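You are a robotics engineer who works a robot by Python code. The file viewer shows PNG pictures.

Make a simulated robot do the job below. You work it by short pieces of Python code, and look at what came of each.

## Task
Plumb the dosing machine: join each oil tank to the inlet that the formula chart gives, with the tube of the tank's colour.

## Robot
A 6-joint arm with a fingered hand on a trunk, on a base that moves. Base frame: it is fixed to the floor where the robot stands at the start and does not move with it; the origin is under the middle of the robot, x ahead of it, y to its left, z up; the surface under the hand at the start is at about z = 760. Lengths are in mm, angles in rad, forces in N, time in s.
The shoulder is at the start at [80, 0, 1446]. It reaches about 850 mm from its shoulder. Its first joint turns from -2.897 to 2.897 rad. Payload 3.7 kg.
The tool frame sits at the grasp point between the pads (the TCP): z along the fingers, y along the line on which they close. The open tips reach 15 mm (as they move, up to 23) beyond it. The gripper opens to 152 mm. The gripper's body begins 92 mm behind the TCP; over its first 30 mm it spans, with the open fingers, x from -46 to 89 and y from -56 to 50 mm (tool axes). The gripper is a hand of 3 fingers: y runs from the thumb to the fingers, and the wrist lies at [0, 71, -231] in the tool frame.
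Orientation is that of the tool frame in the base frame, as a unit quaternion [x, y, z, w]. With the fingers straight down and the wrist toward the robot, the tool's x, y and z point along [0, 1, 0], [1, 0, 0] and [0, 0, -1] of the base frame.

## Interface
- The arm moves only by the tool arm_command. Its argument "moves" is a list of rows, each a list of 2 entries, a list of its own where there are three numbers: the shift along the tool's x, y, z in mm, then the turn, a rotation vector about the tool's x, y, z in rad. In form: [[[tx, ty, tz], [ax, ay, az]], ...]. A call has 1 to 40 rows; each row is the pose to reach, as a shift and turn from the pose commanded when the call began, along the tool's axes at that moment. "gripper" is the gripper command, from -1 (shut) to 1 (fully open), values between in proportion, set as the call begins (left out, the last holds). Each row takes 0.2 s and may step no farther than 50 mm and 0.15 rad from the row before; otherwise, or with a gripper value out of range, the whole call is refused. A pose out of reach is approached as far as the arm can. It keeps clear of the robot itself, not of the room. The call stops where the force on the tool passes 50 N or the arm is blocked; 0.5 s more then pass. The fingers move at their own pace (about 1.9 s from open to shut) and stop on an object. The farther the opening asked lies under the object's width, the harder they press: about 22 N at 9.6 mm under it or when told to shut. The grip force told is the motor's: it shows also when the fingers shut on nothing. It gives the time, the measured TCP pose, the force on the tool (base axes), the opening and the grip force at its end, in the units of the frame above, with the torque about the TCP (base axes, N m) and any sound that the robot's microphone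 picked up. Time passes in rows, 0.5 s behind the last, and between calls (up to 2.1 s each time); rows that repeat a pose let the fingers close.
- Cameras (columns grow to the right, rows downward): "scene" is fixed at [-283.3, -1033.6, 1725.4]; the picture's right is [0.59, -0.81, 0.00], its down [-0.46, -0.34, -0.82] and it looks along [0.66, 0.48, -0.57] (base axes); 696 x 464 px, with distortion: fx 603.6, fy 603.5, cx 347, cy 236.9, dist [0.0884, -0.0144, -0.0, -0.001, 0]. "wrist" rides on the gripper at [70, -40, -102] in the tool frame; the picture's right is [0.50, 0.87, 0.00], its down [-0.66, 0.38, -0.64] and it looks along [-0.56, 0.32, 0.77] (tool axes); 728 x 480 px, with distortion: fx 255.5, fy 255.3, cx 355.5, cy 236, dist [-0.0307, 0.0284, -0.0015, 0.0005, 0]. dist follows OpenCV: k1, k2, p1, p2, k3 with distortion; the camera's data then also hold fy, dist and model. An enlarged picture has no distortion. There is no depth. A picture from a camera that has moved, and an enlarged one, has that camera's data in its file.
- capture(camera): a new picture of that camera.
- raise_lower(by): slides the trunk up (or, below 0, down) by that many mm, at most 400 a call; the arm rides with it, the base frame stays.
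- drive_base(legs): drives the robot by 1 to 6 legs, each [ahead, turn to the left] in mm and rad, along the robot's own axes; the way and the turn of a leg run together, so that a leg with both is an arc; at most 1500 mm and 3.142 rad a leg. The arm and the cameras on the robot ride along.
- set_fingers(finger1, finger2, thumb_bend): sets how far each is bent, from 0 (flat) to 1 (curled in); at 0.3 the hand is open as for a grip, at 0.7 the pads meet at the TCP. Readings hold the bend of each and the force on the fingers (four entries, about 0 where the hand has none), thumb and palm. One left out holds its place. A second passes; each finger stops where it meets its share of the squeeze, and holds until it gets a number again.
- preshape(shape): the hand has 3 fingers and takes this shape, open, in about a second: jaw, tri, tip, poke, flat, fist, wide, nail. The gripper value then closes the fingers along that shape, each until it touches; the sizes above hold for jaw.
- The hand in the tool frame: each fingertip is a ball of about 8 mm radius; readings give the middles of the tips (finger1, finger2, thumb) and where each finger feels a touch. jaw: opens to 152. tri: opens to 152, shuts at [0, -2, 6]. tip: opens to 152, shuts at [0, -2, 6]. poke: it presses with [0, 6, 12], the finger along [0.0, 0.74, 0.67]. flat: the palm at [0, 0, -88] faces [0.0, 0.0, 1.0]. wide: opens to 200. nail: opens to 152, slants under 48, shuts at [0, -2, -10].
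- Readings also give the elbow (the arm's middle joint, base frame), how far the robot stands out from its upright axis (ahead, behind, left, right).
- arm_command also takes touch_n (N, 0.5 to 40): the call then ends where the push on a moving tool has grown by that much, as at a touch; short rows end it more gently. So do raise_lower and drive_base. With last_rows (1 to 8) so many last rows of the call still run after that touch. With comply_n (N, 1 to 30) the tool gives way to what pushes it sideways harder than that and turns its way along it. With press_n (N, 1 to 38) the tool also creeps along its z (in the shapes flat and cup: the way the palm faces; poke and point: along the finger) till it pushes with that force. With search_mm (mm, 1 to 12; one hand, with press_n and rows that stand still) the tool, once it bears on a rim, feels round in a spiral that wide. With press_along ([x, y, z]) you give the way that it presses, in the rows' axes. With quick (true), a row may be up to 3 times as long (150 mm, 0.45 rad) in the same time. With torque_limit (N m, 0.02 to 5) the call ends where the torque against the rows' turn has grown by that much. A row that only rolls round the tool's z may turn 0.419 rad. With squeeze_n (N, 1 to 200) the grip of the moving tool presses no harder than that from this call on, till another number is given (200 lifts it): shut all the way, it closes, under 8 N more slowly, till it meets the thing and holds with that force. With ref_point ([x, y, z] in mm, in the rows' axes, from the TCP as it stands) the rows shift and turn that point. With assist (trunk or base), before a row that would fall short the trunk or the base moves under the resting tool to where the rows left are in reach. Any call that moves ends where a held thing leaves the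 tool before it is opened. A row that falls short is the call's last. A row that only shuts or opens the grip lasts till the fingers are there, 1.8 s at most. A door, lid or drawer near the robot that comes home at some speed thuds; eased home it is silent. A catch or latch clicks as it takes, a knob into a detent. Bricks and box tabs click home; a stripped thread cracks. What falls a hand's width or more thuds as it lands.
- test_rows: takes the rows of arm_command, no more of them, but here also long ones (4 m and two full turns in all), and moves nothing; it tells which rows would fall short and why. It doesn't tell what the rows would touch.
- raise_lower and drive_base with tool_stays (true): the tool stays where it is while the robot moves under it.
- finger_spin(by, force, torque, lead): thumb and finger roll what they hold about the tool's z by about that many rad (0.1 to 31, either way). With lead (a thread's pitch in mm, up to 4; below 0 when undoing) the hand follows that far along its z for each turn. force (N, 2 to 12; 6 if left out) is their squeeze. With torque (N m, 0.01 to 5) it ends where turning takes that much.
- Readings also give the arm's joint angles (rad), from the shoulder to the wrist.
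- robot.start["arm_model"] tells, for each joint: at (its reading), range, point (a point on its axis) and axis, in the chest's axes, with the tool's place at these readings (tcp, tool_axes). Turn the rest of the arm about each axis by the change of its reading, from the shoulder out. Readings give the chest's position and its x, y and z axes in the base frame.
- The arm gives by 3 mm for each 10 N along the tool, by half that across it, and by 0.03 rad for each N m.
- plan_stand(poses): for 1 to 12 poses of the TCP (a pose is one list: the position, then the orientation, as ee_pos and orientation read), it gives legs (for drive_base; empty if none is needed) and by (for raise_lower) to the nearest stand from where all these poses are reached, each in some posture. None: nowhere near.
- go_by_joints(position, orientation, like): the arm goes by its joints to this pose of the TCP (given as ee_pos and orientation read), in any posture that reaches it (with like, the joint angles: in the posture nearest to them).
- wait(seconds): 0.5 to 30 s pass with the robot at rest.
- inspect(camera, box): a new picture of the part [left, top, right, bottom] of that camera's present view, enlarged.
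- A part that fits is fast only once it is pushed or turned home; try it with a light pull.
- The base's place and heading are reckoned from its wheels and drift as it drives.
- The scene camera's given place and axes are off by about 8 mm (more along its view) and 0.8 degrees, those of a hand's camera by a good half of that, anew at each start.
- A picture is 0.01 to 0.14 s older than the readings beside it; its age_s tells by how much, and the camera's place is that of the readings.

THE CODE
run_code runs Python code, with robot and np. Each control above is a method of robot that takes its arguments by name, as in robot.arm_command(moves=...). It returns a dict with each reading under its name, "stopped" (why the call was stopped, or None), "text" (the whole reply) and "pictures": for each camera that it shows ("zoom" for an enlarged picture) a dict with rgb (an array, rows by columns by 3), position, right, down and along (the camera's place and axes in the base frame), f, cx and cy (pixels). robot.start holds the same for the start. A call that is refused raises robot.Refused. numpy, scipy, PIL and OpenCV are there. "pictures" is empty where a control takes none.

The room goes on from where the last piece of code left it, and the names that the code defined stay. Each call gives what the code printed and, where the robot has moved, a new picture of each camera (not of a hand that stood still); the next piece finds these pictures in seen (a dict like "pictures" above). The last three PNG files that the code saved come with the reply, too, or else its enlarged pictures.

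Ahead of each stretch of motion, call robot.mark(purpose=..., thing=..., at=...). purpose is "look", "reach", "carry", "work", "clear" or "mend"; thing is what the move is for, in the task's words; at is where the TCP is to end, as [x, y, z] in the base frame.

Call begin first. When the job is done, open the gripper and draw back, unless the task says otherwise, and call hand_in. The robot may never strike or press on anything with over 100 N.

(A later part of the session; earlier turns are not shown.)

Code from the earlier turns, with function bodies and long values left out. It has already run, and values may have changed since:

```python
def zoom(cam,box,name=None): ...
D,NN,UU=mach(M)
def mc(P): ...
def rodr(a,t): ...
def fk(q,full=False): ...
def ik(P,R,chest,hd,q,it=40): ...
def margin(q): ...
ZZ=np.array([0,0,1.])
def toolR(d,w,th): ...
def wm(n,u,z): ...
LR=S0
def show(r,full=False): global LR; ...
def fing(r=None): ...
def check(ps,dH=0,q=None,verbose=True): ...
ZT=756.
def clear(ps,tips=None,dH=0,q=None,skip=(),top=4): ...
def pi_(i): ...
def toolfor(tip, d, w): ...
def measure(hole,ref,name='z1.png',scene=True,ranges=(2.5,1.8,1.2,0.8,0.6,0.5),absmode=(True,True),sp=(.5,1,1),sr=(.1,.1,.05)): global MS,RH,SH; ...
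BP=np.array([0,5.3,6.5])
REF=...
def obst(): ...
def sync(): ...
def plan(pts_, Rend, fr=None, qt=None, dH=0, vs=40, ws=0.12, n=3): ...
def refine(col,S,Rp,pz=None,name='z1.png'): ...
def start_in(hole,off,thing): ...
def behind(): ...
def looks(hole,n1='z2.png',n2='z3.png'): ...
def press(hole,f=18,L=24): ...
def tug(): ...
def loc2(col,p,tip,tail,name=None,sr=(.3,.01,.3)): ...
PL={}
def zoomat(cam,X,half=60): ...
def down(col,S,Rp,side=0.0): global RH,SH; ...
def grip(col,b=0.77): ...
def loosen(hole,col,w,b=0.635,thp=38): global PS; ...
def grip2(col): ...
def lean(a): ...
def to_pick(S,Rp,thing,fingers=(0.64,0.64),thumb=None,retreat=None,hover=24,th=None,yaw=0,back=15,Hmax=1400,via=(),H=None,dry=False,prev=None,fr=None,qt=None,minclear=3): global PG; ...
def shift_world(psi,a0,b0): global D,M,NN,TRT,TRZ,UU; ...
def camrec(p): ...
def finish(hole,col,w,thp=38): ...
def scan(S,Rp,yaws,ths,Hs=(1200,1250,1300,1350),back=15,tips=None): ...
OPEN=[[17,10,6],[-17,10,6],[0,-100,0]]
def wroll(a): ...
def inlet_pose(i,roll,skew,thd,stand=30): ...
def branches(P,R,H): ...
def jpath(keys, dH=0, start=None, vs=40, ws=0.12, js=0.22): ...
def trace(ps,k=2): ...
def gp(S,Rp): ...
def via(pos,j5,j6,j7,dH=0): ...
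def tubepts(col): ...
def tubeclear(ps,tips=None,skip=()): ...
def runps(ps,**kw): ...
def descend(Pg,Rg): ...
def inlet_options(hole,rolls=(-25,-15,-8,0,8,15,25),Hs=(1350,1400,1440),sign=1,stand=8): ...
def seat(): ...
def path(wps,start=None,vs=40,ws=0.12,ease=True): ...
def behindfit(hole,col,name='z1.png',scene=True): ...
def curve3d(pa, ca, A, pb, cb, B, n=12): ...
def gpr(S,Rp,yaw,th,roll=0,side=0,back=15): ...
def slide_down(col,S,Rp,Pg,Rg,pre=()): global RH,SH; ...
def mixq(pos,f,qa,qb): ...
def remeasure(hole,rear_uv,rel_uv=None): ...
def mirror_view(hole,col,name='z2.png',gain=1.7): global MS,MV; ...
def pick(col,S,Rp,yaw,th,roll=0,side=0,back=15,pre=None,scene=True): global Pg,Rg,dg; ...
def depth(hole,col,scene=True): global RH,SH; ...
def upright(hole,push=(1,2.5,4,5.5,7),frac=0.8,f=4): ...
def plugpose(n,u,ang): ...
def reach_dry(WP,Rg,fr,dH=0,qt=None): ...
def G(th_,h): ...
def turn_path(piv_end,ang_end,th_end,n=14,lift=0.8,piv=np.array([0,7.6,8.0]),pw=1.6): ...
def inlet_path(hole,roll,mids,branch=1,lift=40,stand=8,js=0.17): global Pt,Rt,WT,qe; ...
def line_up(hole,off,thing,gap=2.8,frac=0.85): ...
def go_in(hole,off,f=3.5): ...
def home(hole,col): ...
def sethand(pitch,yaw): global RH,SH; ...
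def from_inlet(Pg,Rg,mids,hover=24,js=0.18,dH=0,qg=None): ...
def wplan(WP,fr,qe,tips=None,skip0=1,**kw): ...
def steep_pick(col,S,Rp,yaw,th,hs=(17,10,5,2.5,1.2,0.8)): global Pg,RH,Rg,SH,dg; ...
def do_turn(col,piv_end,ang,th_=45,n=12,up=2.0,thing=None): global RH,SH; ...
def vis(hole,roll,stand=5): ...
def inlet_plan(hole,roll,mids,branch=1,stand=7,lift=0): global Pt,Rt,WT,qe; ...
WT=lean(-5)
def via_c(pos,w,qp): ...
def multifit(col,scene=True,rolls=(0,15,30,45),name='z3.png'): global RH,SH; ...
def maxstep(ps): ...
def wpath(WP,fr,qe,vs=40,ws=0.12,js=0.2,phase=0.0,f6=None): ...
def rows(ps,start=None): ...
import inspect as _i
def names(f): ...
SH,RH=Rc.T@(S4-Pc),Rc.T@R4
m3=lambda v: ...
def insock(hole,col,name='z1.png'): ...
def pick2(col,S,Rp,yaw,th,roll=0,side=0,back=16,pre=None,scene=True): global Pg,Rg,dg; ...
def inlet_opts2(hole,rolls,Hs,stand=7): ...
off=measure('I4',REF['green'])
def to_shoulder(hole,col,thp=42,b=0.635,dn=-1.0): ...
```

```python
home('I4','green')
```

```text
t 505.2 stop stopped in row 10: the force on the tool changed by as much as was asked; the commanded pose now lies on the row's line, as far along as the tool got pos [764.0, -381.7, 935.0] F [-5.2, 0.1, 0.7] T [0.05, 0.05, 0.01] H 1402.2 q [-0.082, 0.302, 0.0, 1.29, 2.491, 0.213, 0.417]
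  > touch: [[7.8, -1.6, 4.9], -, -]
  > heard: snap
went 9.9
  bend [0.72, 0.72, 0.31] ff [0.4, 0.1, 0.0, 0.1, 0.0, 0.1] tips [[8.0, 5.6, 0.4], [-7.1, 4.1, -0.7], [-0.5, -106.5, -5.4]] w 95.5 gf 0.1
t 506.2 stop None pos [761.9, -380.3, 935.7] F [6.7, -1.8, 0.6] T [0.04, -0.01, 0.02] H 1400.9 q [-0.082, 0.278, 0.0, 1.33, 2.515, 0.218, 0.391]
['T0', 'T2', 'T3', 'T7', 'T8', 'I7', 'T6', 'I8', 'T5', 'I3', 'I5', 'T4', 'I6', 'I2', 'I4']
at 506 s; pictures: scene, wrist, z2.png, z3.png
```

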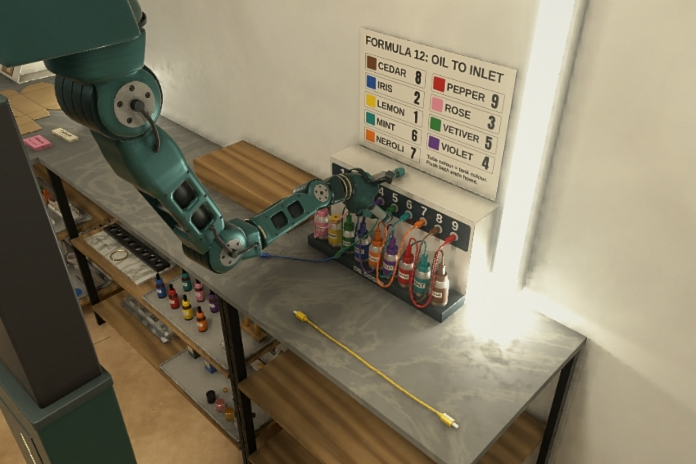

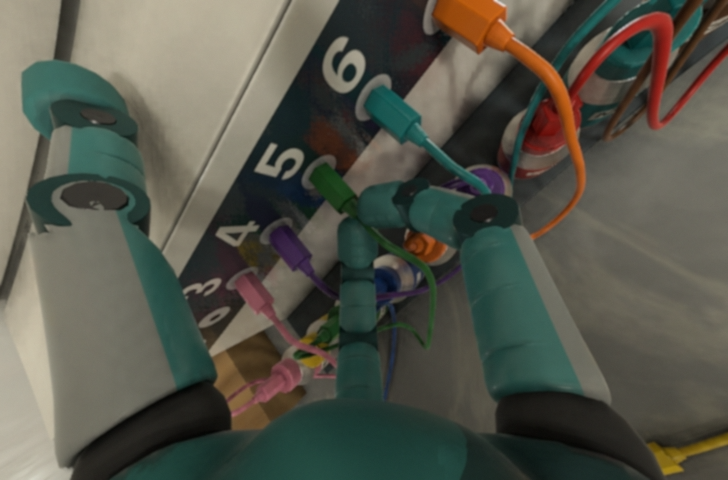

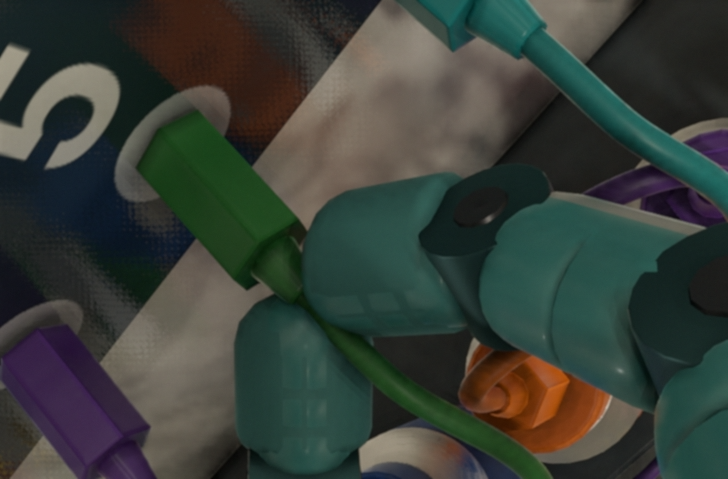

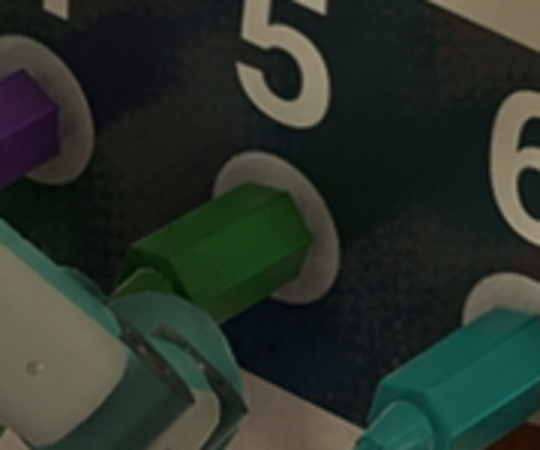

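```python
Pc,Rc=sync()
robot.mark(purpose='clear',thing='green tube plug in inlet 5',at=(Pc-12*NN+32*ZZ).tolist())
show(robot.set_fingers(finger1=0.645,finger2=0.645));fing()
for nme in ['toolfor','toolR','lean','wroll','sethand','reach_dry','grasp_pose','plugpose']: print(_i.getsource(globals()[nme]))
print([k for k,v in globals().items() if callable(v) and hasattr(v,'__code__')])
print({k:(mc(v[0])[:2].round(),round(v[1][:,0]@NN,2)) for k,v in PL.items()});print(mc(D['T1'])-[0,0,ZT],mc(D['I1'])-[0,0,ZT])
pz0=zoom('scene',[275,295,335,335],'z1.png')
```

```text
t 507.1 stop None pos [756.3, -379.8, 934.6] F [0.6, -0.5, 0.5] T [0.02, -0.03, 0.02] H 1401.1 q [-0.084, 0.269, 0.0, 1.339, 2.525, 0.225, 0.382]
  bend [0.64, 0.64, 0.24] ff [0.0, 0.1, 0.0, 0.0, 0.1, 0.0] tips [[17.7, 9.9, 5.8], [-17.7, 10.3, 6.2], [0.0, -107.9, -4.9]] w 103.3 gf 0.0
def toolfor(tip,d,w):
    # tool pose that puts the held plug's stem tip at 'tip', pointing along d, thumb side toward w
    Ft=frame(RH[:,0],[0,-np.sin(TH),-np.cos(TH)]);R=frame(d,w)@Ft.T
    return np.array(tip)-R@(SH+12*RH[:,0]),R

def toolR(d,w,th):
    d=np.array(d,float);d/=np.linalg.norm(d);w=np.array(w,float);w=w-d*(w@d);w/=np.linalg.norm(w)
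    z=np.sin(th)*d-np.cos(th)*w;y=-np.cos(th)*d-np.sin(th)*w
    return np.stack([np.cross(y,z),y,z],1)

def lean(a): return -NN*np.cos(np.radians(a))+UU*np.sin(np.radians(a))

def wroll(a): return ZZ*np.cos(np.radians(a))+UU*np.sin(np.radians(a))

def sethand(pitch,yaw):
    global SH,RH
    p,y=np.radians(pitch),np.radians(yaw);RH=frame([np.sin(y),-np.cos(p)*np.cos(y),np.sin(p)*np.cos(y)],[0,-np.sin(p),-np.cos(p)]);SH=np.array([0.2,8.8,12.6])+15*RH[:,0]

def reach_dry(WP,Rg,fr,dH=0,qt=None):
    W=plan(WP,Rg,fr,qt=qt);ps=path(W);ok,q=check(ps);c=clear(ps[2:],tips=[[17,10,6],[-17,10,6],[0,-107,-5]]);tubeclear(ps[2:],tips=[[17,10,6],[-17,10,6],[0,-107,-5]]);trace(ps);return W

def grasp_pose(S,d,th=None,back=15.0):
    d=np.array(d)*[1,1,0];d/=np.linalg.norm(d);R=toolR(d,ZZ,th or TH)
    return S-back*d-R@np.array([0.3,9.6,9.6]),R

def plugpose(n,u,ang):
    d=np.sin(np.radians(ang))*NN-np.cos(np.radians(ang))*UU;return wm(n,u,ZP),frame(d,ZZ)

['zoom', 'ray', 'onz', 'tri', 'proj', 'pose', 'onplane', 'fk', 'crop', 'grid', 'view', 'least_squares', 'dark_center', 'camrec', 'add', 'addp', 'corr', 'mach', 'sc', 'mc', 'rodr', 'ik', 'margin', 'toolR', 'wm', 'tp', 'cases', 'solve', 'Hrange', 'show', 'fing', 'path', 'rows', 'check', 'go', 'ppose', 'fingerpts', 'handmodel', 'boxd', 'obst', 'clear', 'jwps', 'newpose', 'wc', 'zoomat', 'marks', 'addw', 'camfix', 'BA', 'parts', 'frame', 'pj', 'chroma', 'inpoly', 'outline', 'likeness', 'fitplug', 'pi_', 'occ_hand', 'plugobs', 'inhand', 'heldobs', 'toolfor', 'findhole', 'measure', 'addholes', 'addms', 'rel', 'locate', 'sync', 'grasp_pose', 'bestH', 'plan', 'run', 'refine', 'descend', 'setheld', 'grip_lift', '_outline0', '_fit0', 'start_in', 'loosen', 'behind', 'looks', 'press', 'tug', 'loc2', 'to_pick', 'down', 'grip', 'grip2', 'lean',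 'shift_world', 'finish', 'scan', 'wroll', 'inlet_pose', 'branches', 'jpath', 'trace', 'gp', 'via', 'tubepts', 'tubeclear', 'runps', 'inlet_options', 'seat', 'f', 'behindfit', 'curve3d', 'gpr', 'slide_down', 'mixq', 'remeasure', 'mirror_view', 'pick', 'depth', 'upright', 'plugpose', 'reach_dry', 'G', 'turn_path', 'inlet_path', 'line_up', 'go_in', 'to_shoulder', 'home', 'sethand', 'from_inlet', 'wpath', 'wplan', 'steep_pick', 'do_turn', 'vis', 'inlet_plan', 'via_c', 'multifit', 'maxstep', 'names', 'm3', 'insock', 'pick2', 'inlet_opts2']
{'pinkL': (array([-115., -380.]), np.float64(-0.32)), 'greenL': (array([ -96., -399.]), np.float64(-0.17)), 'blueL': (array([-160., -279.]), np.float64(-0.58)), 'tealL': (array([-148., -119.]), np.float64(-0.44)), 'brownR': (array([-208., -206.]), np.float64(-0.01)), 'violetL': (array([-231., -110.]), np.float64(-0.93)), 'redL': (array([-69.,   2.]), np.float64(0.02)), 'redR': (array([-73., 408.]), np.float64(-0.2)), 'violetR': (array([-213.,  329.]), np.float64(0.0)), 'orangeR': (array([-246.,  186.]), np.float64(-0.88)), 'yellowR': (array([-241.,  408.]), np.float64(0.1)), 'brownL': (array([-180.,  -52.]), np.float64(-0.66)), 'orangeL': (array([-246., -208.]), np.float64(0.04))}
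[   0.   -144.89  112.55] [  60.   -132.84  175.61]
at 507 s; pictures: scene, wrist, z1.png
```

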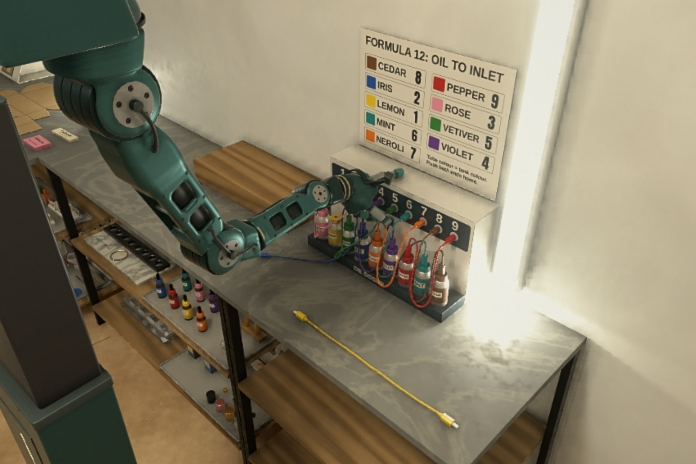

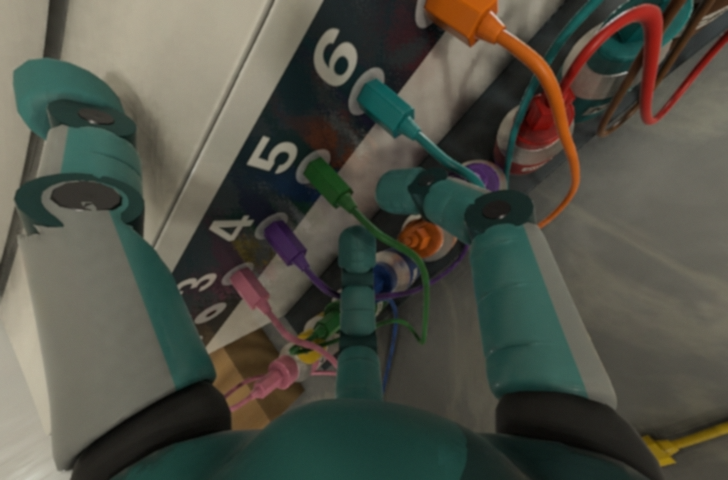

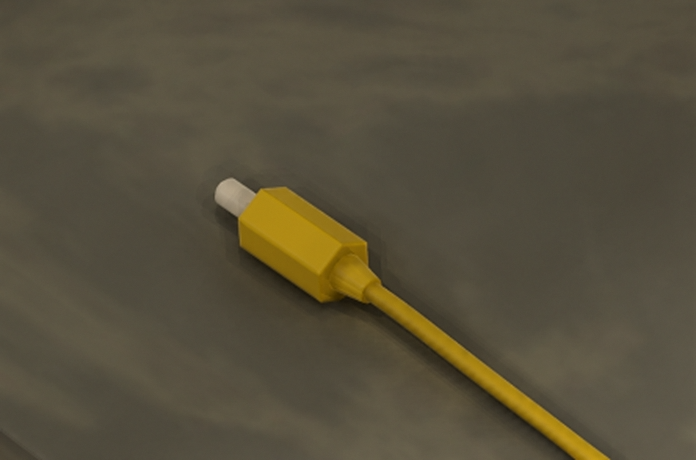

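```python
Sy,Ry,pzy=loc2('yellow',pz0,(222,187),(375,292),name='z1.png')
scan(Sy,Ry,(0,-8),(40,),Hs=(1250,1300,1350,1400),tips=OPEN)
SHs,RHs=SH.copy(),RH.copy();sethand(38,-3)
for a in (-20,-10,0,10,20):
    Pt,Rt=toolfor(D['T1']+6*ZZ,-ZZ,lean(a))
    for H in (1300,1350,1400):
        for q in branches(Pt,Rt,H):
            if margin(q)>0.1 and q[5]<0:
                print(a,H,q,'m%.2f'%margin(q),end='')
                if H==1350: clear([(Pt-12*ZZ,Rt)],q=q,dH=H-LR['chest position'][2],top=3,tips=[[12,7,6],[-12,7,6],[0,-107,-5]])
                else: print()
```

```text
yellow S [ 500.46 -311.7   766.51] m [-241.45  -30.86  766.51] dir n,u 0.013 -1.0 {'n': [69], 'rms': 0.068, 'shift': [0.0, 0.0], 'rot': [-3.0, 0.0, -1.4]}
0 40 ['1250 m-0.06 j4 1.4', '1300 m-0.02 j4 1.2', '1350 m0.05 j4 0.9', '--']  clear [('body', 'bench', np.float64(60.0), 0), ('th6', 'bench', np.float64(76.3), 0)]
-8 40 ['1250 m0.04 j4 1.5', '1300 m0.07 j4 1.3', '1350 m0.13 j4 1.0', '1400 m0.24 j4 0.5']  clear [('body', 'bench', np.float64(60.0), 0), ('th6', 'bench', np.float64(76.3), 0)]
-20 1300 [-0.42  0.55  0.    1.44 -0.11 -1.81  0.75] m0.20
-20 1350 [-0.42  0.52  0.    1.31 -0.11 -1.64  0.77] m0.37  clear [('f14', 'plugT0', np.float64(4.6), 0), ('f15', 'plugT0', np.float64(9.5), 0), ('f13', 'plugT0', np.float64(11.5), 0)]
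-20 1400 [-0.42  0.51  0.    1.13 -0.11 -1.46  0.79] m0.55
-10 1300 [-0.37  0.51  0.    1.52 -0.07 -1.83  0.54] m0.18
-10 1350 [-0.37  0.47  0.    1.39 -0.07 -1.66  0.55] m0.35  clear [('f14', 'plugT0', np.float64(5.4), 0), ('f24', 'plugT2', np.float64(8.6), 0), ('f15', 'plugT0', np.float64(10.3), 0)]
-10 1400 [-0.37  0.46  0.    1.22 -0.07 -1.48  0.56] m0.53
0 1300 [-0.31  0.48  0.    1.57 -0.02 -1.84  0.32] m0.17
0 1350 [-0.31  0.44  0.    1.44 -0.02 -1.67  0.33] m0.34  clear [('f24', 'plugT2', np.float64(4.4), 0), ('f14', 'plugT0', np.float64(7.7), 0), ('f25', 'plugT2', np.float64(10.2), 0)]
0 1400 [-0.31  0.43  0.    1.28 -0.02 -1.49  0.33] m0.52
10 1300 [-0.25  0.47  0.    1.59  0.03 -1.85  0.11] m0.16
10 1350 [-0.25  0.43  0.    1.46  0.03 -1.68  0.1 ] m0.33  clear [('f24', 'plugT2', np.float64(2.0), 0), ('f25', 'plugT2', np.float64(8.8), 0), ('f23', 'plugT2', np.float64(9.3), 0)]
10 1400 [-0.25  0.41  0.    1.3   0.03 -1.5   0.09] m0.51
20 1300 [-0.19  0.48  0.    1.58  0.08 -1.85 -0.11] m0.15
20 1350 [-0.19  0.44  0.    1.45  0.08 -1.69 -0.12] m0.32  clear [('f24', 'plugT2', np.float64(1.3), 0), ('f23', 'plugT2', np.float64(7.6), 0), ('f25', 'plugT2', np.float64(8.1), 0)]
20 1400 [-0.19  0.42  0.    1.28  0.08 -1.51 -0.14] m0.50
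at 507 s; pictures: z1.png
```

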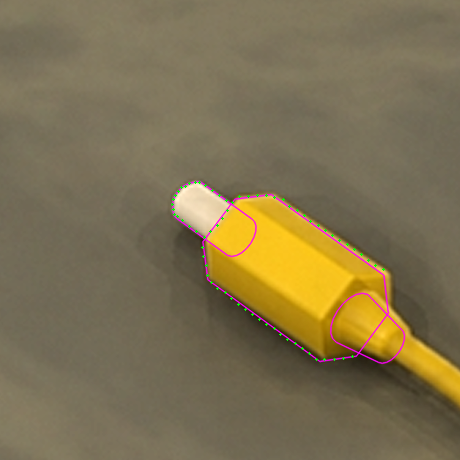

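```python
Hc=LR['chest position'][2]
for yaw in (-8,-11):
    for th in (32,36,40):
        Pg,Rg,dg=gpr(Sy,Ry,yaw,th,0,0,16)
        print(yaw,th,[(q,round(margin(q),2)) for q in branches(Pg-[0,0,4],Rg,Hc) if q[5]<0],[(round(margin(q),2)) for q in branches(Pg+[0,0,40],Rg,Hc) if q[5]<0])
```

```text
-8 32 [(array([ 0.5 ,  0.24,  0.  ,  0.88,  1.14, -1.72,  1.04]), np.float64(0.29))] [np.float64(0.2)]
-8 36 [(array([ 0.53,  0.3 ,  0.  ,  0.73,  1.17, -1.74,  0.95]), np.float64(0.26))] [np.float64(0.17)]
-8 40 [(array([ 0.56,  0.4 ,  0.  ,  0.49,  1.18, -1.75,  0.82]), np.float64(0.25))] [np.float64(0.14)]
-11 32 [(array([ 0.51,  0.21,  0.  ,  0.94,  1.16, -1.69,  1.07]), np.float64(0.32))] [np.float64(0.24)]
-11 36 [(array([ 0.54,  0.26,  0.  ,  0.8 ,  1.2 , -1.72,  0.99]), np.float64(0.29))] [np.float64(0.21)]
-11 40 [(array([ 0.57,  0.33,  0.  ,  0.61,  1.22, -1.74,  0.88]), np.float64(0.26))] [np.float64(0.17)]
at 507 s; pictures: none, as the robot has not moved
```

```python
Pg,Rg,dg=gpr(Sy,Ry,-10,38,0,0,16)
P,R=sync();Pe=Pg+[0,0,22]+4*UU*0
qs_=[q for q in branches(Pe,Rg,Hc) if q[5]<0][0];print(qs_)
ps,c=wplan([P-12*NN+32*ZZ,wm(-85,-5,ZT+220),wm(-195,-10,ZT+140),Pe+[0,0,35]+4*NN,Pe],[0.03,0.25,0.7,0.97,1],qs_,skip0=2,tips=OPEN)
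print(maxstep(ps))
```

```text
[ 0.55  0.22  0.    0.94  1.23 -1.8   1.09]
phase 0 rows 18 j6 near 0 [ 0.07 -0.07 -0.24] margin 0.21 every row is in reach
[[15, -2, 199], [-10, -2, 212], [-43, -3, 218], [-77, -5, 220], [-107, -6, 217], [-132, -7, 204], [-155, -7, 184], [-175, -8, 163], [-191, -10, 144], [-204, -11, 131], [-214, -13, 121], [-223, -14, 111], [-229, -16, 100], [-235, -16, 87], [-239, -17, 71], [-240, -17, 57], [-241, -17, 48], [-242, -17, 42], [-242, -17, 42]]
  clear [('f16', 'bench', np.float64(23.0), 15), ('f26', 'bench', np.float64(23.4), 15), ('f15', 'bench', np.float64(23.8), 15), ('f25', 'bench', np.float64(24.3), 15)]
(0.11428418968995983, np.float64(34.51730956758995))
at 507 s; pictures: scene, wrist
```

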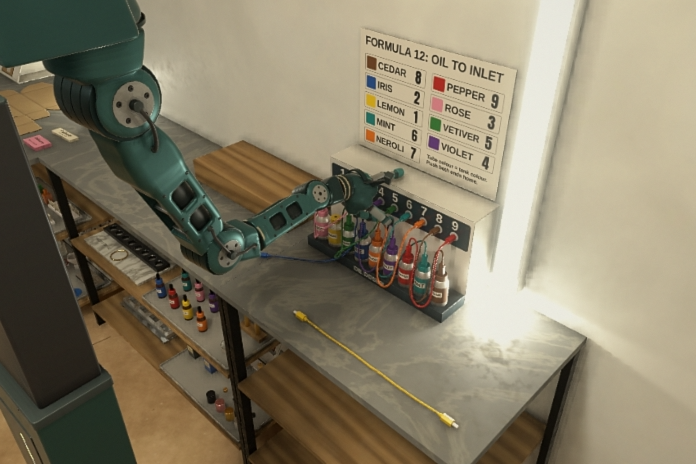

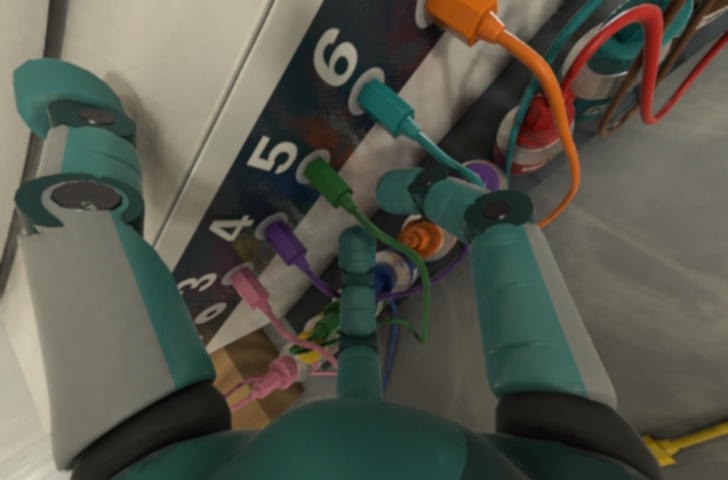

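```python
robot.mark(purpose='reach',thing='yellow tube left plug',at=Pg.tolist())
runps(ps);fing()
S2,R2=refine('yellow',Sy,Ry,pzy,name='z1.png');print(mc(S2),R2[:,0]@NN)
pz0=zoom('scene',[300,165,400,255],'z2.png')
```

```text
t 508.2 stop None pos [706.9, -370.5, 976.6] F [-0.2, 0.5, -0.1] T [0.04, -0.01, -0.04] H 1401.9 q [-0.056, 0.033, 0.0, 1.62, 2.538, 0.003, 0.3]
  > out of reach, approached as far as the arm can: row 3 (row 3: joint 4 at its end (1 is at the shoulder); short by 14.0 mm and 0.052 rad)
  bend [0.64, 0.64, 0.24] ff [0.1, 0.0, 0.0, 0.0, 0.1, 0.0] tips [[17.7, 9.9, 5.8], [-17.7, 10.3, 6.2], [0.0, -107.9, -4.9]] w 103.4 gf 0.1
refined by [0. 0. 0.] {'n': [0], 'rms': nan, 'shift': [0.0, 0.0], 'rot': [0.0, 0.0, 0.0]}
[-241.45  -30.86  766.51] 0.012524767766242869
at 508 s; pictures: scene, wrist, z1.png, z2.png
```

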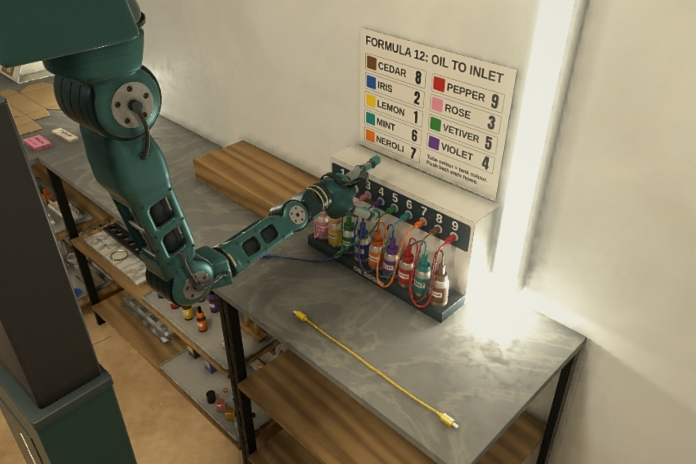

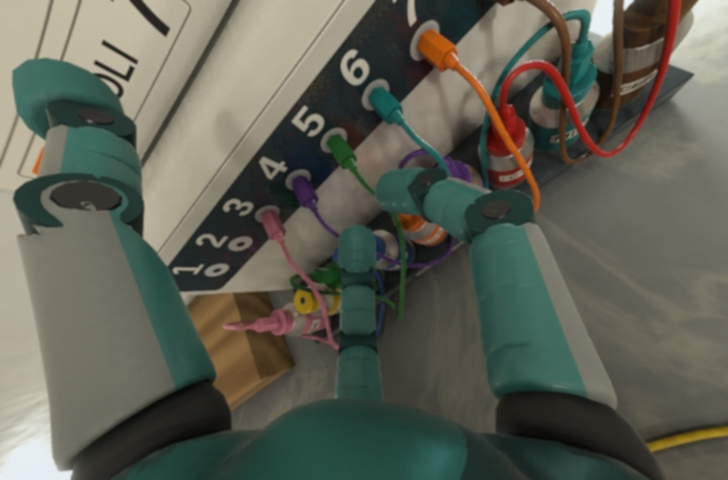

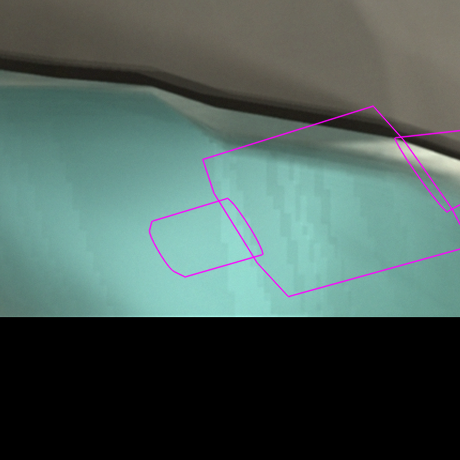

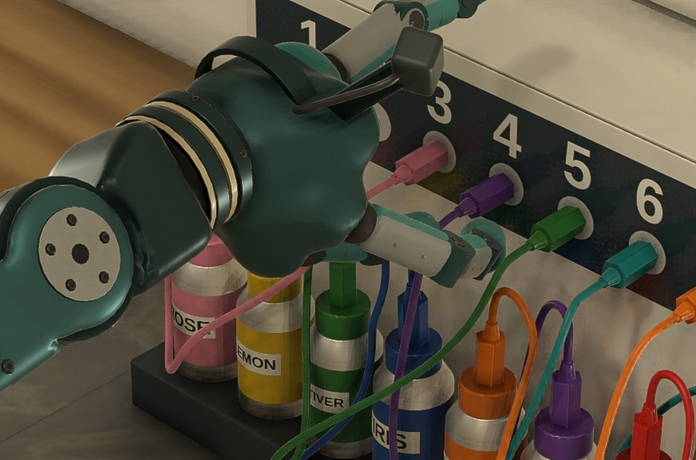

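```python
P,R=sync();print(mc(P)-[0,0,ZT],LR['joint angles'])
Hc=LR['chest position'][2]
qs_=[q for q in branches(Pe,Rg,Hc) if q[5]<0][0]
ps,c=wplan([wm(-95,-5,ZT+216),wm(-195,-10,ZT+140),Pe+[0,0,35]+4*NN,Pe],[0.06,0.62,0.97,1],qs_,skip0=0,tips=OPEN,f6=[0.22,0.68,0.97,1])
print(maxstep(ps))
```

```text
[-28.51  -3.02 216.87] [-0.056, 0.033, 0.0, 1.62, 2.538, 0.003, 0.3]
phase 0 rows 16 j6 near 0 [-0.15 -0.35] margin 0.21 every row is in reach
[[-55, -4, 217], [-88, -5, 216], [-116, -6, 212], [-143, -7, 197], [-164, -8, 177], [-180, -9, 158], [-194, -10, 141], [-206, -11, 129], [-215, -13, 121], [-222, -14, 112], [-228, -16, 102], [-234, -16, 89], [-238, -17, 74], [-240, -17, 58], [-241, -17, 48], [-242, -17, 42], [-242, -17, 42]]
  clear [('f16', 'bench', np.float64(23.0), 15), ('f26', 'bench', np.float64(23.3), 15), ('f15', 'bench', np.float64(23.8), 15), ('f25', 'bench', np.float64(24.3), 15)]
(0.11996604045448067, np.float64(33.382253625201))
at 508 s; pictures: scene, wrist
```

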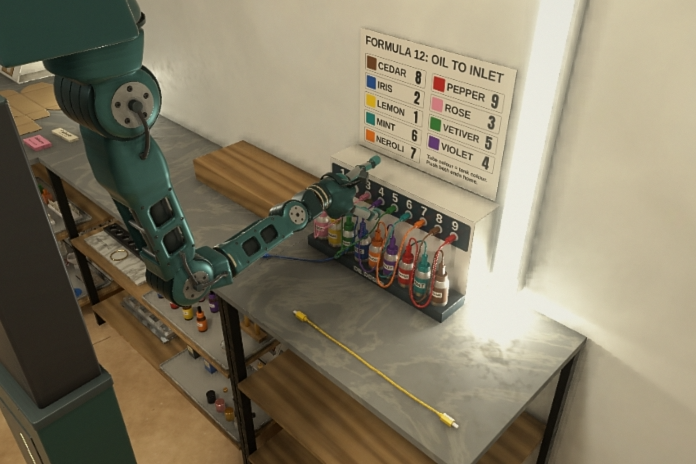

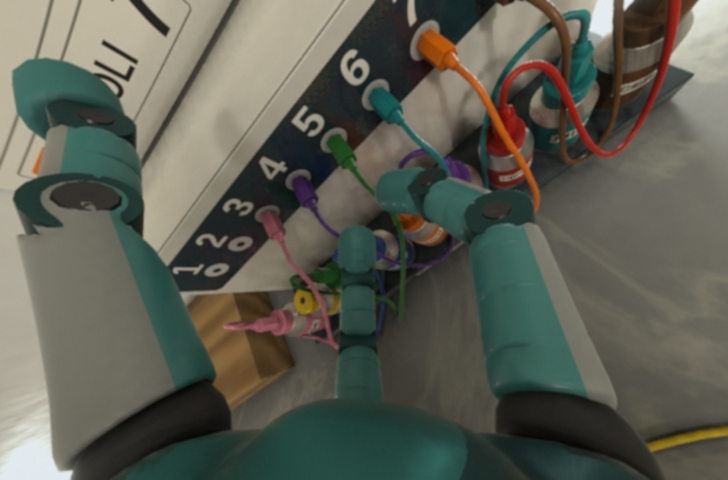

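```python
runps(ps);fing()
if np.linalg.norm(np.array(LR['ee_pos'])-Pe)<6:
    S2,R2=refine('yellow',Sy,Ry,pzy,name='z1.png');print(mc(S2),R2[:,0]@NN)
    pz0=zoom('scene',[300,165,400,255],'z2.png')
```

```text
t 511.8 stop None pos [499.3, -326.5, 799.8] F [-0.1, -0.3, -0.8] T [0.0, -0.01, 0.0] H 1401.9 q [0.546, 0.243, 0.0, 0.897, 1.23, -1.792, 1.073]
  bend [0.64, 0.64, 0.24] ff [0.0, 0.0, 0.0, 0.0, 0.0, 0.1] tips [[17.7, 9.9, 5.8], [-17.7, 10.3, 6.2], [0.0, -107.9, -4.9]] w 103.4 gf 0.0
refined by [ 1.04 -2.16  0.07] {'n': [58], 'rms': 0.056, 'shift': [0.0, -0.0], 'rot': [0.4, -0.1, 1.2]}
[-240.1   -28.88  766.59] -0.007959156861450328
at 512 s; pictures: scene, wrist, z1.png, z2.png
```

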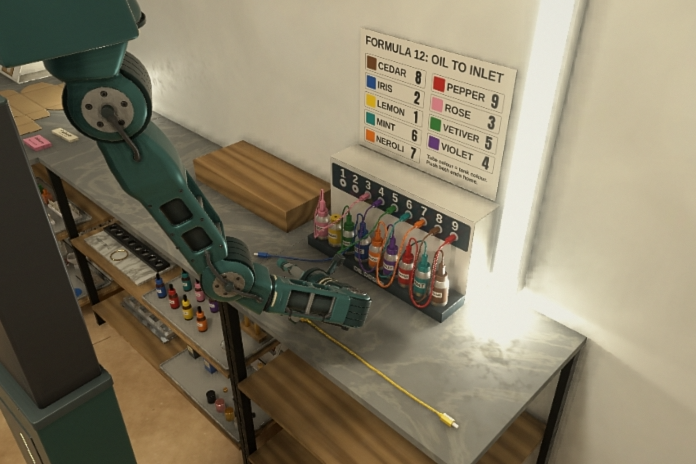

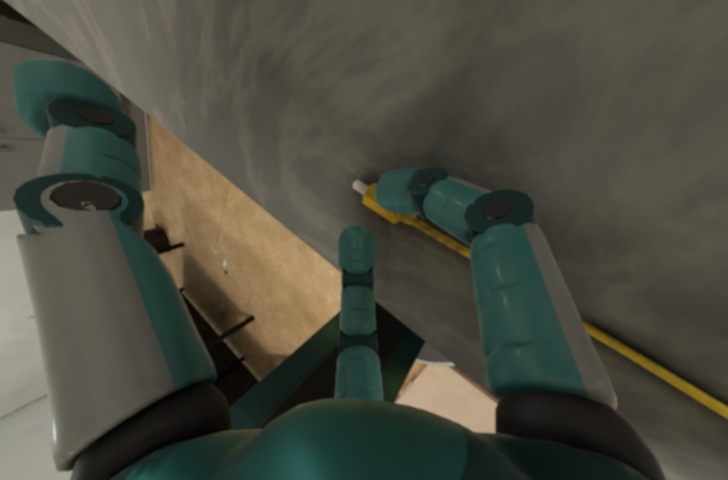

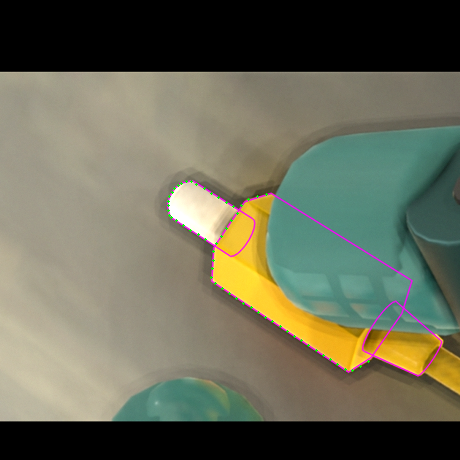

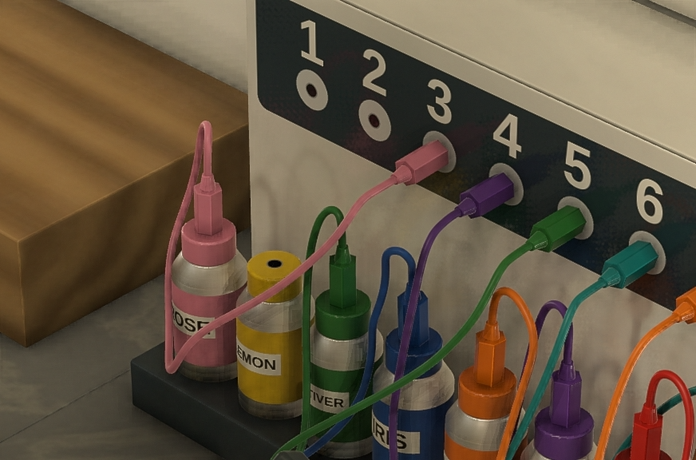

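```python
pick2('yellow',S2,R2,-10,38,0,0,16,scene=False)
```

```text
rows 8 ok True margin 0.22 maxstep 0.07 min|j6| 1.74 elbow z 1082 end [ 0.55  0.35  0.    0.6   1.19 -1.74  0.88]
t 514.0 stop stopped in row 8: the force on the tool changed by as much as was asked; the commanded pose now lies on the row's line, as far along as the tool got pos [500.1, -327.5, 780.8] F [-0.2, -0.1, 3.5] T [0.01, 0.0, -0.01] H 1402.0 q [0.543, 0.318, 0.0, 0.691, 1.192, -1.752, 0.93]
  > touch: [[12.6, 13.3, 16.1], [-13.7, 13.5, 15.7], -]
  z over plan 0.7 [1.2, 2.2, 0.0, 0.0, 0.1, 0.0]
between fingers: mid [ 0.29  8.27 10.43] dir [-0.16 -0.78  0.61] {'n': [63], 'rms': 0.071, 'shift': [0.0, -0.0], 'rot': [0.1, 0.5, -0.5]}
t 515.2 stop None pos [500.5, -327.9, 779.6] F [0.6, -1.1, 1.2] T [0.0, -0.01, 0.01] H 1402.0 q [0.541, 0.319, 0.0, 0.688, 1.19, -1.751, 0.929]
  > touch: [-, [-12.7, 13.1, 14.0], -]
  bend [0.68, 0.64, 0.24] ff [0.2, 1.6, 0.0, 0.0, 0.1, 0.0] tips [[11.3, 7.1, 5.5], [-17.5, 10.1, 5.2], [0.0, -107.9, -4.9]] w 99.3 gf 1.0
t 516.3 stop None pos [500.3, -327.8, 779.5] F [-0.1, 0.2, 0.5] T [0.01, -0.01, -0.01] H 1402.0 q [0.541, 0.319, 0.0, 0.688, 1.19, -1.751, 0.927]
  > touch: [[5.6, 8.1, 6.8], [-6.9, 8.8, 8.6], -]
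  bend [0.68, 0.67, 0.24] ff [7.3, 6.9, 0.0, 0.1, 0.0, 0.0] tips [[10.9, 5.6, 5.6], [-13.0, 6.4, 6.1], [0.0, -107.9, -4.9]] w 98.5 gf 7.8
inhand mid [-0.95  6.59 12.82] tip [ -2.41 -15.04  28.92] pitch 36.7 yaw -3.1 {'n': [51], 'rms': 0.072, 'shift': [-0.0, 0.0], 'rot': [-0.0, -1.2, -6.4]}
pinch 18.7 behind the shoulder, 5.9 off the axis
at 516 s; pictures: scene, wrist, z2.png, z3.png
```

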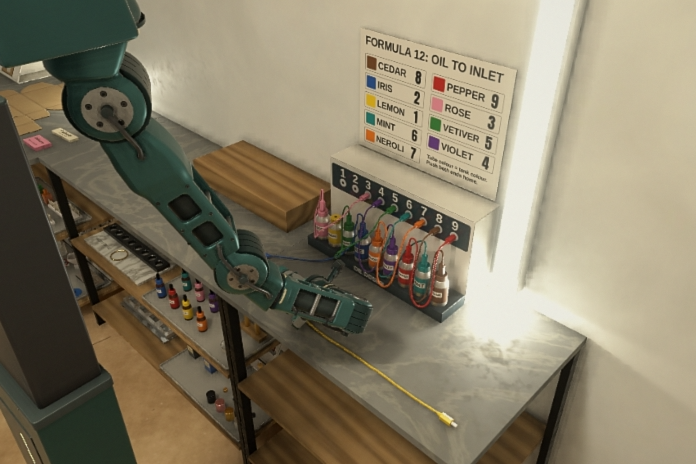

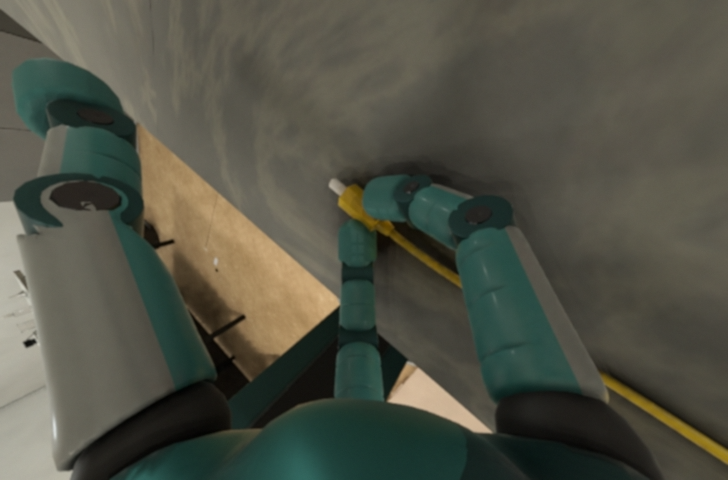

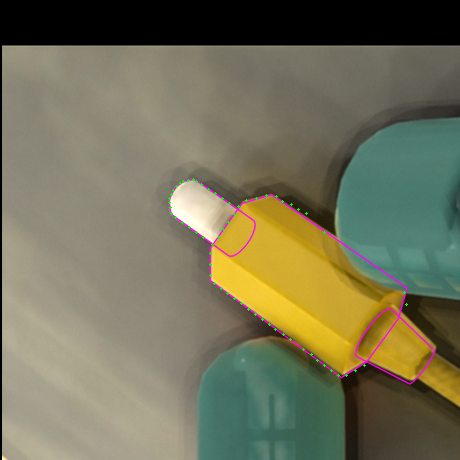

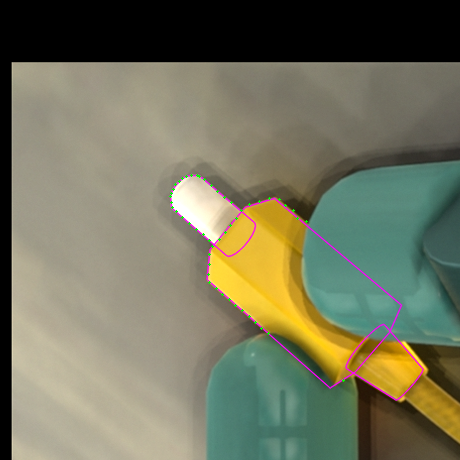

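```python
P,R=sync();Hc=LR['chest position'][2]
for a in (-12,-8,-4,0):
    Pt,Rt=toolfor(D['T1']+6*ZZ,-ZZ,lean(a));q=[q for q in branches(Pt,Rt,Hc) if q[5]<0][0]
    Rn=toolR(-ZZ,lean(a),np.radians(38));Pn=D['T1']+38*ZZ-Rn@BP
    print(a,q,end='');clear([(Pt-12*ZZ,Rt),(Pn-8*ZZ,Rn)],q=q,top=3)
WT=lean(-6);Pt,Rt=toolfor(D['T1']+6*ZZ,-ZZ,WT);qe=[q for q in branches(Pt,Rt,Hc) if q[5]<0][0]
W=plan([P+[0,0,35],wm(-170,-35,ZT+150),wm(-75,-105,ZT+212),Pt+[0,0,38]-6*NN,Pt+[0,0,12],Pt],Rt,fr=[0.03,0.3,0.72,0.97,1,1],qt=qe)
ps=path(W);ok,q=check(ps);c=clear(ps[2:],top=4);trace(ps,1)
print([ (mc(p+r@(SH+12*RH[:,0]))-[0,0,ZT]).round().astype(int).tolist() for p,r in ps[-8:]])
print(robot.test_rows(moves=rows(ps))['text'].split('\n')[0])
```

```text
-12 [-0.38  0.46  0.    1.21 -0.09 -1.45  0.61]  clear [('f14', 'plugT0', np.float64(6.0), 0), ('f24', 'plugT2', np.float64(9.9), 0), ('f15', 'plugT0', np.float64(10.3), 0)]
-8 [-0.36  0.44  0.    1.24 -0.07 -1.45  0.52]  clear [('f14', 'plugT0', np.float64(6.5), 0), ('f24', 'plugT2', np.float64(8.3), 0), ('f15', 'plugT0', np.float64(10.7), 0)]
-4 [-0.34  0.43  0.    1.26 -0.05 -1.46  0.43]  clear [('f24', 'plugT2', np.float64(6.7), 0), ('f14', 'plugT0', np.float64(7.2), 0), ('f15', 'plugT0', np.float64(11.3), 0)]
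0 [-0.31  0.42  0.    1.28 -0.02 -1.46  0.33]  clear [('f24', 'plugT2', np.float64(5.5), 0), ('f14', 'plugT0', np.float64(8.3), 0), ('f25', 'plugT2', np.float64(10.7), 0)]
rows 21 ok True margin -0.09 maxstep 0.27 min|j6| 1.45 elbow z 1074 end [-0.35  0.44  0.    1.24 -0.06 -1.45  0.47]
  clear [('f25', 'plugT2', np.float64(15.0), 18), ('f15', 'plugT0', np.float64(15.0), 18), ('f24', 'plugT2', np.float64(15.0), 18), ('f14', 'plugT0', np.float64(15.7), 18)]
[[-240, -14, 44], [-235, -15, 78], [-222, -19, 102], [-205, -24, 120], [-188, -29, 135], [-172, -34, 148], [-158, -40, 160], [-145, -48, 172], [-133, -57, 183], [-120, -67, 193], [-108, -77, 201], [-96, -88, 208], [-84, -98, 211], [-71, -108, 212], [-58, -119, 210], [-46, -131, 206], [-33, -141, 198], [-21, -147, 187], [-16, -148, 170], [-14, -147, 156], [-14, -147, 148], [-14, -147, 148]]
[[-68, -111, 180], [-53, -121, 178], [-38, -131, 174], [-23, -140, 167], [-8, -145, 157], [-2, -145, 140], [-1, -145, 127], [0, -145, 119]]
would fall short: row 7, 8, 9, 10, 11, 12, 13, 14 (row 7: joint 5 at its end (1 is at the shoulder); short by 10.0 mm and 0.07 rad; another posture of the arm reaches the last pose; with assist the robot looks for a place from which the rows are in reach)
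at 516 s; pictures: scene, wrist
```

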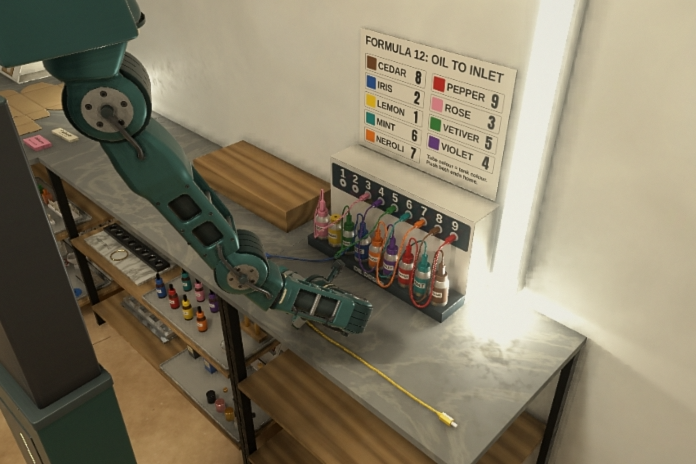

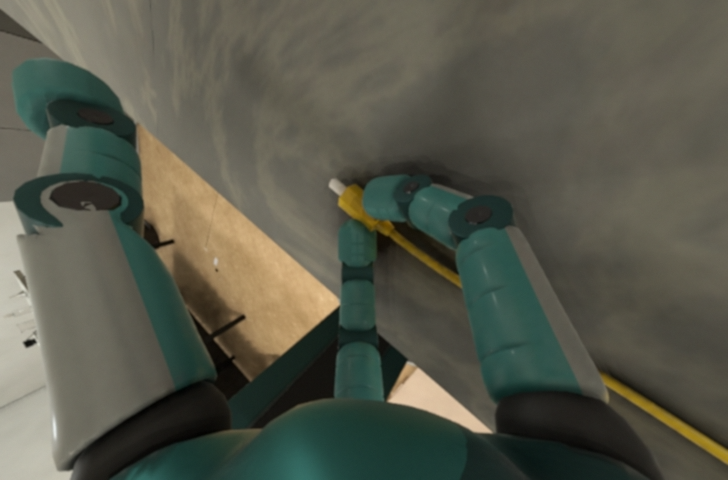

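```python
ps,c=wplan([P+[0,0,35],wm(-170,-35,ZT+150),wm(-75,-105,ZT+212),Pt+[0,0,38]-6*NN,Pt+[0,0,12],Pt],[0.03,0.3,0.72,0.97,0.995,1],qe,skip0=2)
print([ (mc(p+r@(SH+12*RH[:,0]))-[0,0,ZT]).round().astype(int).tolist() for p,r in ps[-8:]]);print(maxstep(ps))
print([round(float(np.degrees(np.arccos(-(r@RH[:,0])[2])))) for p,r in ps])
```

```text
Traceback (most recent call last):
  File "code275", line 1, in <module>
    ps,c=wplan([P+[0,0,35],wm(-170,-35,ZT+150),wm(-75,-105,ZT+212),Pt+[0,0,38]-6*NN,Pt+[0,0,12],Pt],[0.03,0.3,0.72,0.97,0.995,1],qe,skip0=2)
         ~~~~~^^^^^^^^^^^^^^^^^^^^^^^^^^^^^^^^^^^^^^^^^^^^^^^^^^^^^^^^^^^^^^^^^^^^^^^^^^^^^^^^^^^^^^^^^^^^^^^^^^^^^^^^^^^^^^^^^^^^^^^^^^^^^^
  File "code178", line 15, in wplan
    ps,qs=wpath(WP,fr,qe,phase=ph,**kw);k=np.abs(qs[:,5]).argmin()
          ~~~~~^^^^^^^^^^^^^^^^^^^^^^^^
  File "code219", line 9, in wpath
    Q=np.array(Q);assert np.abs(Q[-1]-qe).max()<0.03,('ends elsewhere',Q[-1])
                         ^^^^^^^^^^^^^^^^^^^^^^^^^^^
AssertionError: ('ends elsewhere', array([-0.35,  1.07,  0.  ,  0.13, -0.06, -1.45,  0.47]))
at 516 s; pictures: none, as the robot has not moved
```

```python
import io,contextlib,itertools
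def qrun(ps):
    q=np.array(LR['joint angles']);ch=np.array(LR['chest position']);hd_=LR['robot x, y, heading'][2];o=[]
    for p,r in ps:
        q,ok=ik(p,r,ch,hd_,q);o.append(np.r_[q,ok,margin(q)])
    return np.array(o)
res=[]
for m1,m2 in [((-170,-35,150),(-75,-105,212)),((-150,-45,120),(-70,-110,200)),((-130,-30,130),(-60,-100,205)),((-170,-80,120),(-80,-130,200))]:
    for f1,f2 in [(0.15,0.5),(0.3,0.72),(0.45,0.85),(0.6,0.92),(0.1,0.35)]:
        W=plan([P+[0,0,30],wm(m1[0],m1[1],ZT+m1[2]),wm(m2[0],m2[1],ZT+m2[2]),Pt+[0,0,38]-6*NN,Pt+[0,0,12],Pt],Rt,fr=[0.03,f1,f2,0.97,1,1],qt=qe)
        pp=path(W);Q=qrun(pp);res.append((round(Q[:,8].min(),2),round(Q[:,3].min(),2),len(pp),m1,m2,f1,f2))
for r in sorted(res,reverse=True)[:8]: print(r)
```

```text
(np.float64(0.11), np.float64(0.95), 23, (-150, -45, 120), (-70, -110, 200), 0.1, 0.35)
(np.float64(0.11), np.float64(0.95), 23, (-170, -80, 120), (-80, -130, 200), 0.1, 0.35)
(np.float64(0.1), np.float64(0.94), 24, (-130, -30, 130), (-60, -100, 205), 0.1, 0.35)
(np.float64(0.07), np.float64(0.95), 23, (-170, -35, 150), (-75, -105, 212), 0.1, 0.35)
(np.float64(0.06), np.float64(0.95), 22, (-150, -45, 120), (-70, -110, 200), 0.15, 0.5)
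(np.float64(0.06), np.float64(0.95), 22, (-170, -80, 120), (-80, -130, 200), 0.6, 0.92)
(np.float64(0.06), np.float64(0.95), 22, (-170, -80, 120), (-80, -130, 200), 0.15, 0.5)
(np.float64(0.05), np.float64(0.95), 22, (-150, -45, 120), (-70, -110, 200), 0.6, 0.92)
at 516 s; pictures: none, as the robot has not moved
```

```python
for m1,m2,f6 in [((-170,-35,150),(-75,-105,212),[0.1,0.9,1.3,1.05,1,1]),((-170,-35,150),(-75,-105,212),[0.1,1.4,1.8,1.1,1,1]),((-180,-50,150),(-85,-115,212),[0.1,1.0,1.5,1.1,1,1])]:
    try:
        pp,qs=wpath([P+[0,0,30],wm(m1[0],m1[1],ZT+m1[2]),wm(m2[0],m2[1],ZT+m2[2]),Pt+[0,0,38]-6*NN,Pt+[0,0,12],Pt],[0.03,0.3,0.72,0.97,0.995,1],qe,f6=f6)
        print(len(pp),'j4',qs[:,3].round(2),'j6',qs[:,5].round(2))
    except AssertionError as e: print(e)
```

```text
('ends elsewhere', array([-0.35,  1.07,  0.  ,  0.13, -0.06, -1.45,  0.47]))
('ends elsewhere', array([-0.35,  1.07,  0.  ,  0.13, -0.06, -1.45,  0.47]))
('ends elsewhere', array([-0.35,  1.07,  0.  ,  0.13, -0.06, -1.45,  0.47]))
at 516 s; pictures: none, as the robot has not moved
```

```python
ch=np.array(LR['chest position']);hd_=LR['robot x, y, heading'][2];Rz=rodr(ZZ,hd_)
qa,_=ik(P+[0,0,30],R,ch,hd_,np.array(LR['joint angles']));qb,_=ik(Pt+[0,0,38]-6*NN,Rt,ch,hd_,qe);print(qa,qb)
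for bump in ([0,0,0,0,0,0,0],[0,-0.1,0,0.25,0,0.1,0],[0,-0.1,0,0.3,0,0.2,0],[0,-0.15,0,0.3,0,0.15,0]):
    pp=[]
    for s in np.linspace(0,1,9):
        q=qa+(qb-qa)*s+np.array(bump)*np.sin(np.pi*s);a,b=fk(q);pp.append((ch+Rz@a,Rz@b))
    print(bump);trace(pp,1);clear(pp,top=2)
```

```text
[ 0.55  0.24  0.    0.95  1.23 -1.82  1.1 ] [-0.35  0.43  0.    1.41 -0.06 -1.6   0.47]
[0, 0, 0, 0, 0, 0, 0]
[[-240, -14, 49], [-224, -15, 38], [-201, -17, 34], [-173, -21, 38], [-140, -30, 50], [-105, -47, 72], [-72, -72, 102], [-42, -106, 141], [-20, -147, 186], [-20, -147, 186]]
  clear [('f26', 'bench', np.float64(15.6), 2), ('f25', 'bench', np.float64(17.5), 2)]
[0, -0.1, 0, 0.25, 0, 0.1, 0]
[[-240, -14, 49], [-213, -10, 42], [-179, -9, 49], [-144, -13, 66], [-111, -25, 89], [-81, -46, 113], [-56, -73, 137], [-35, -107, 161], [-20, -147, 186], [-20, -147, 186]]
  clear [('f26', 'plugT2', np.float64(18.7), 7), ('f16', 'plugT2', np.float64(20.0), 7)]
[0, -0.1, 0, 0.3, 0, 0.2, 0]
[[-240, -14, 49], [-200, -4, 45], [-156, 1, 58], [-114, -4, 85], [-79, -19, 115], [-53, -44, 141], [-36, -75, 160], [-25, -110, 173], [-20, -147, 186], [-20, -147, 186]]
  clear [('f16', 'plugT2', np.float64(19.3), 6), ('f26', 'plugT3', np.float64(19.4), 6)]
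[0, -0.15, 0, 0.3, 0, 0.15, 0]
[[-240, -14, 49], [-215, -11, 39], [-183, -9, 45], [-149, -12, 63], [-116, -24, 87], [-86, -44, 113], [-60, -72, 137], [-37, -107, 160], [-20, -147, 186], [-20, -147, 186]]
  clear [('f26', 'plugT2', np.float64(20.2), 7), ('f26', 'bench', np.float64(20.7), 1)]
at 516 s; pictures: none, as the robot has not moved
```

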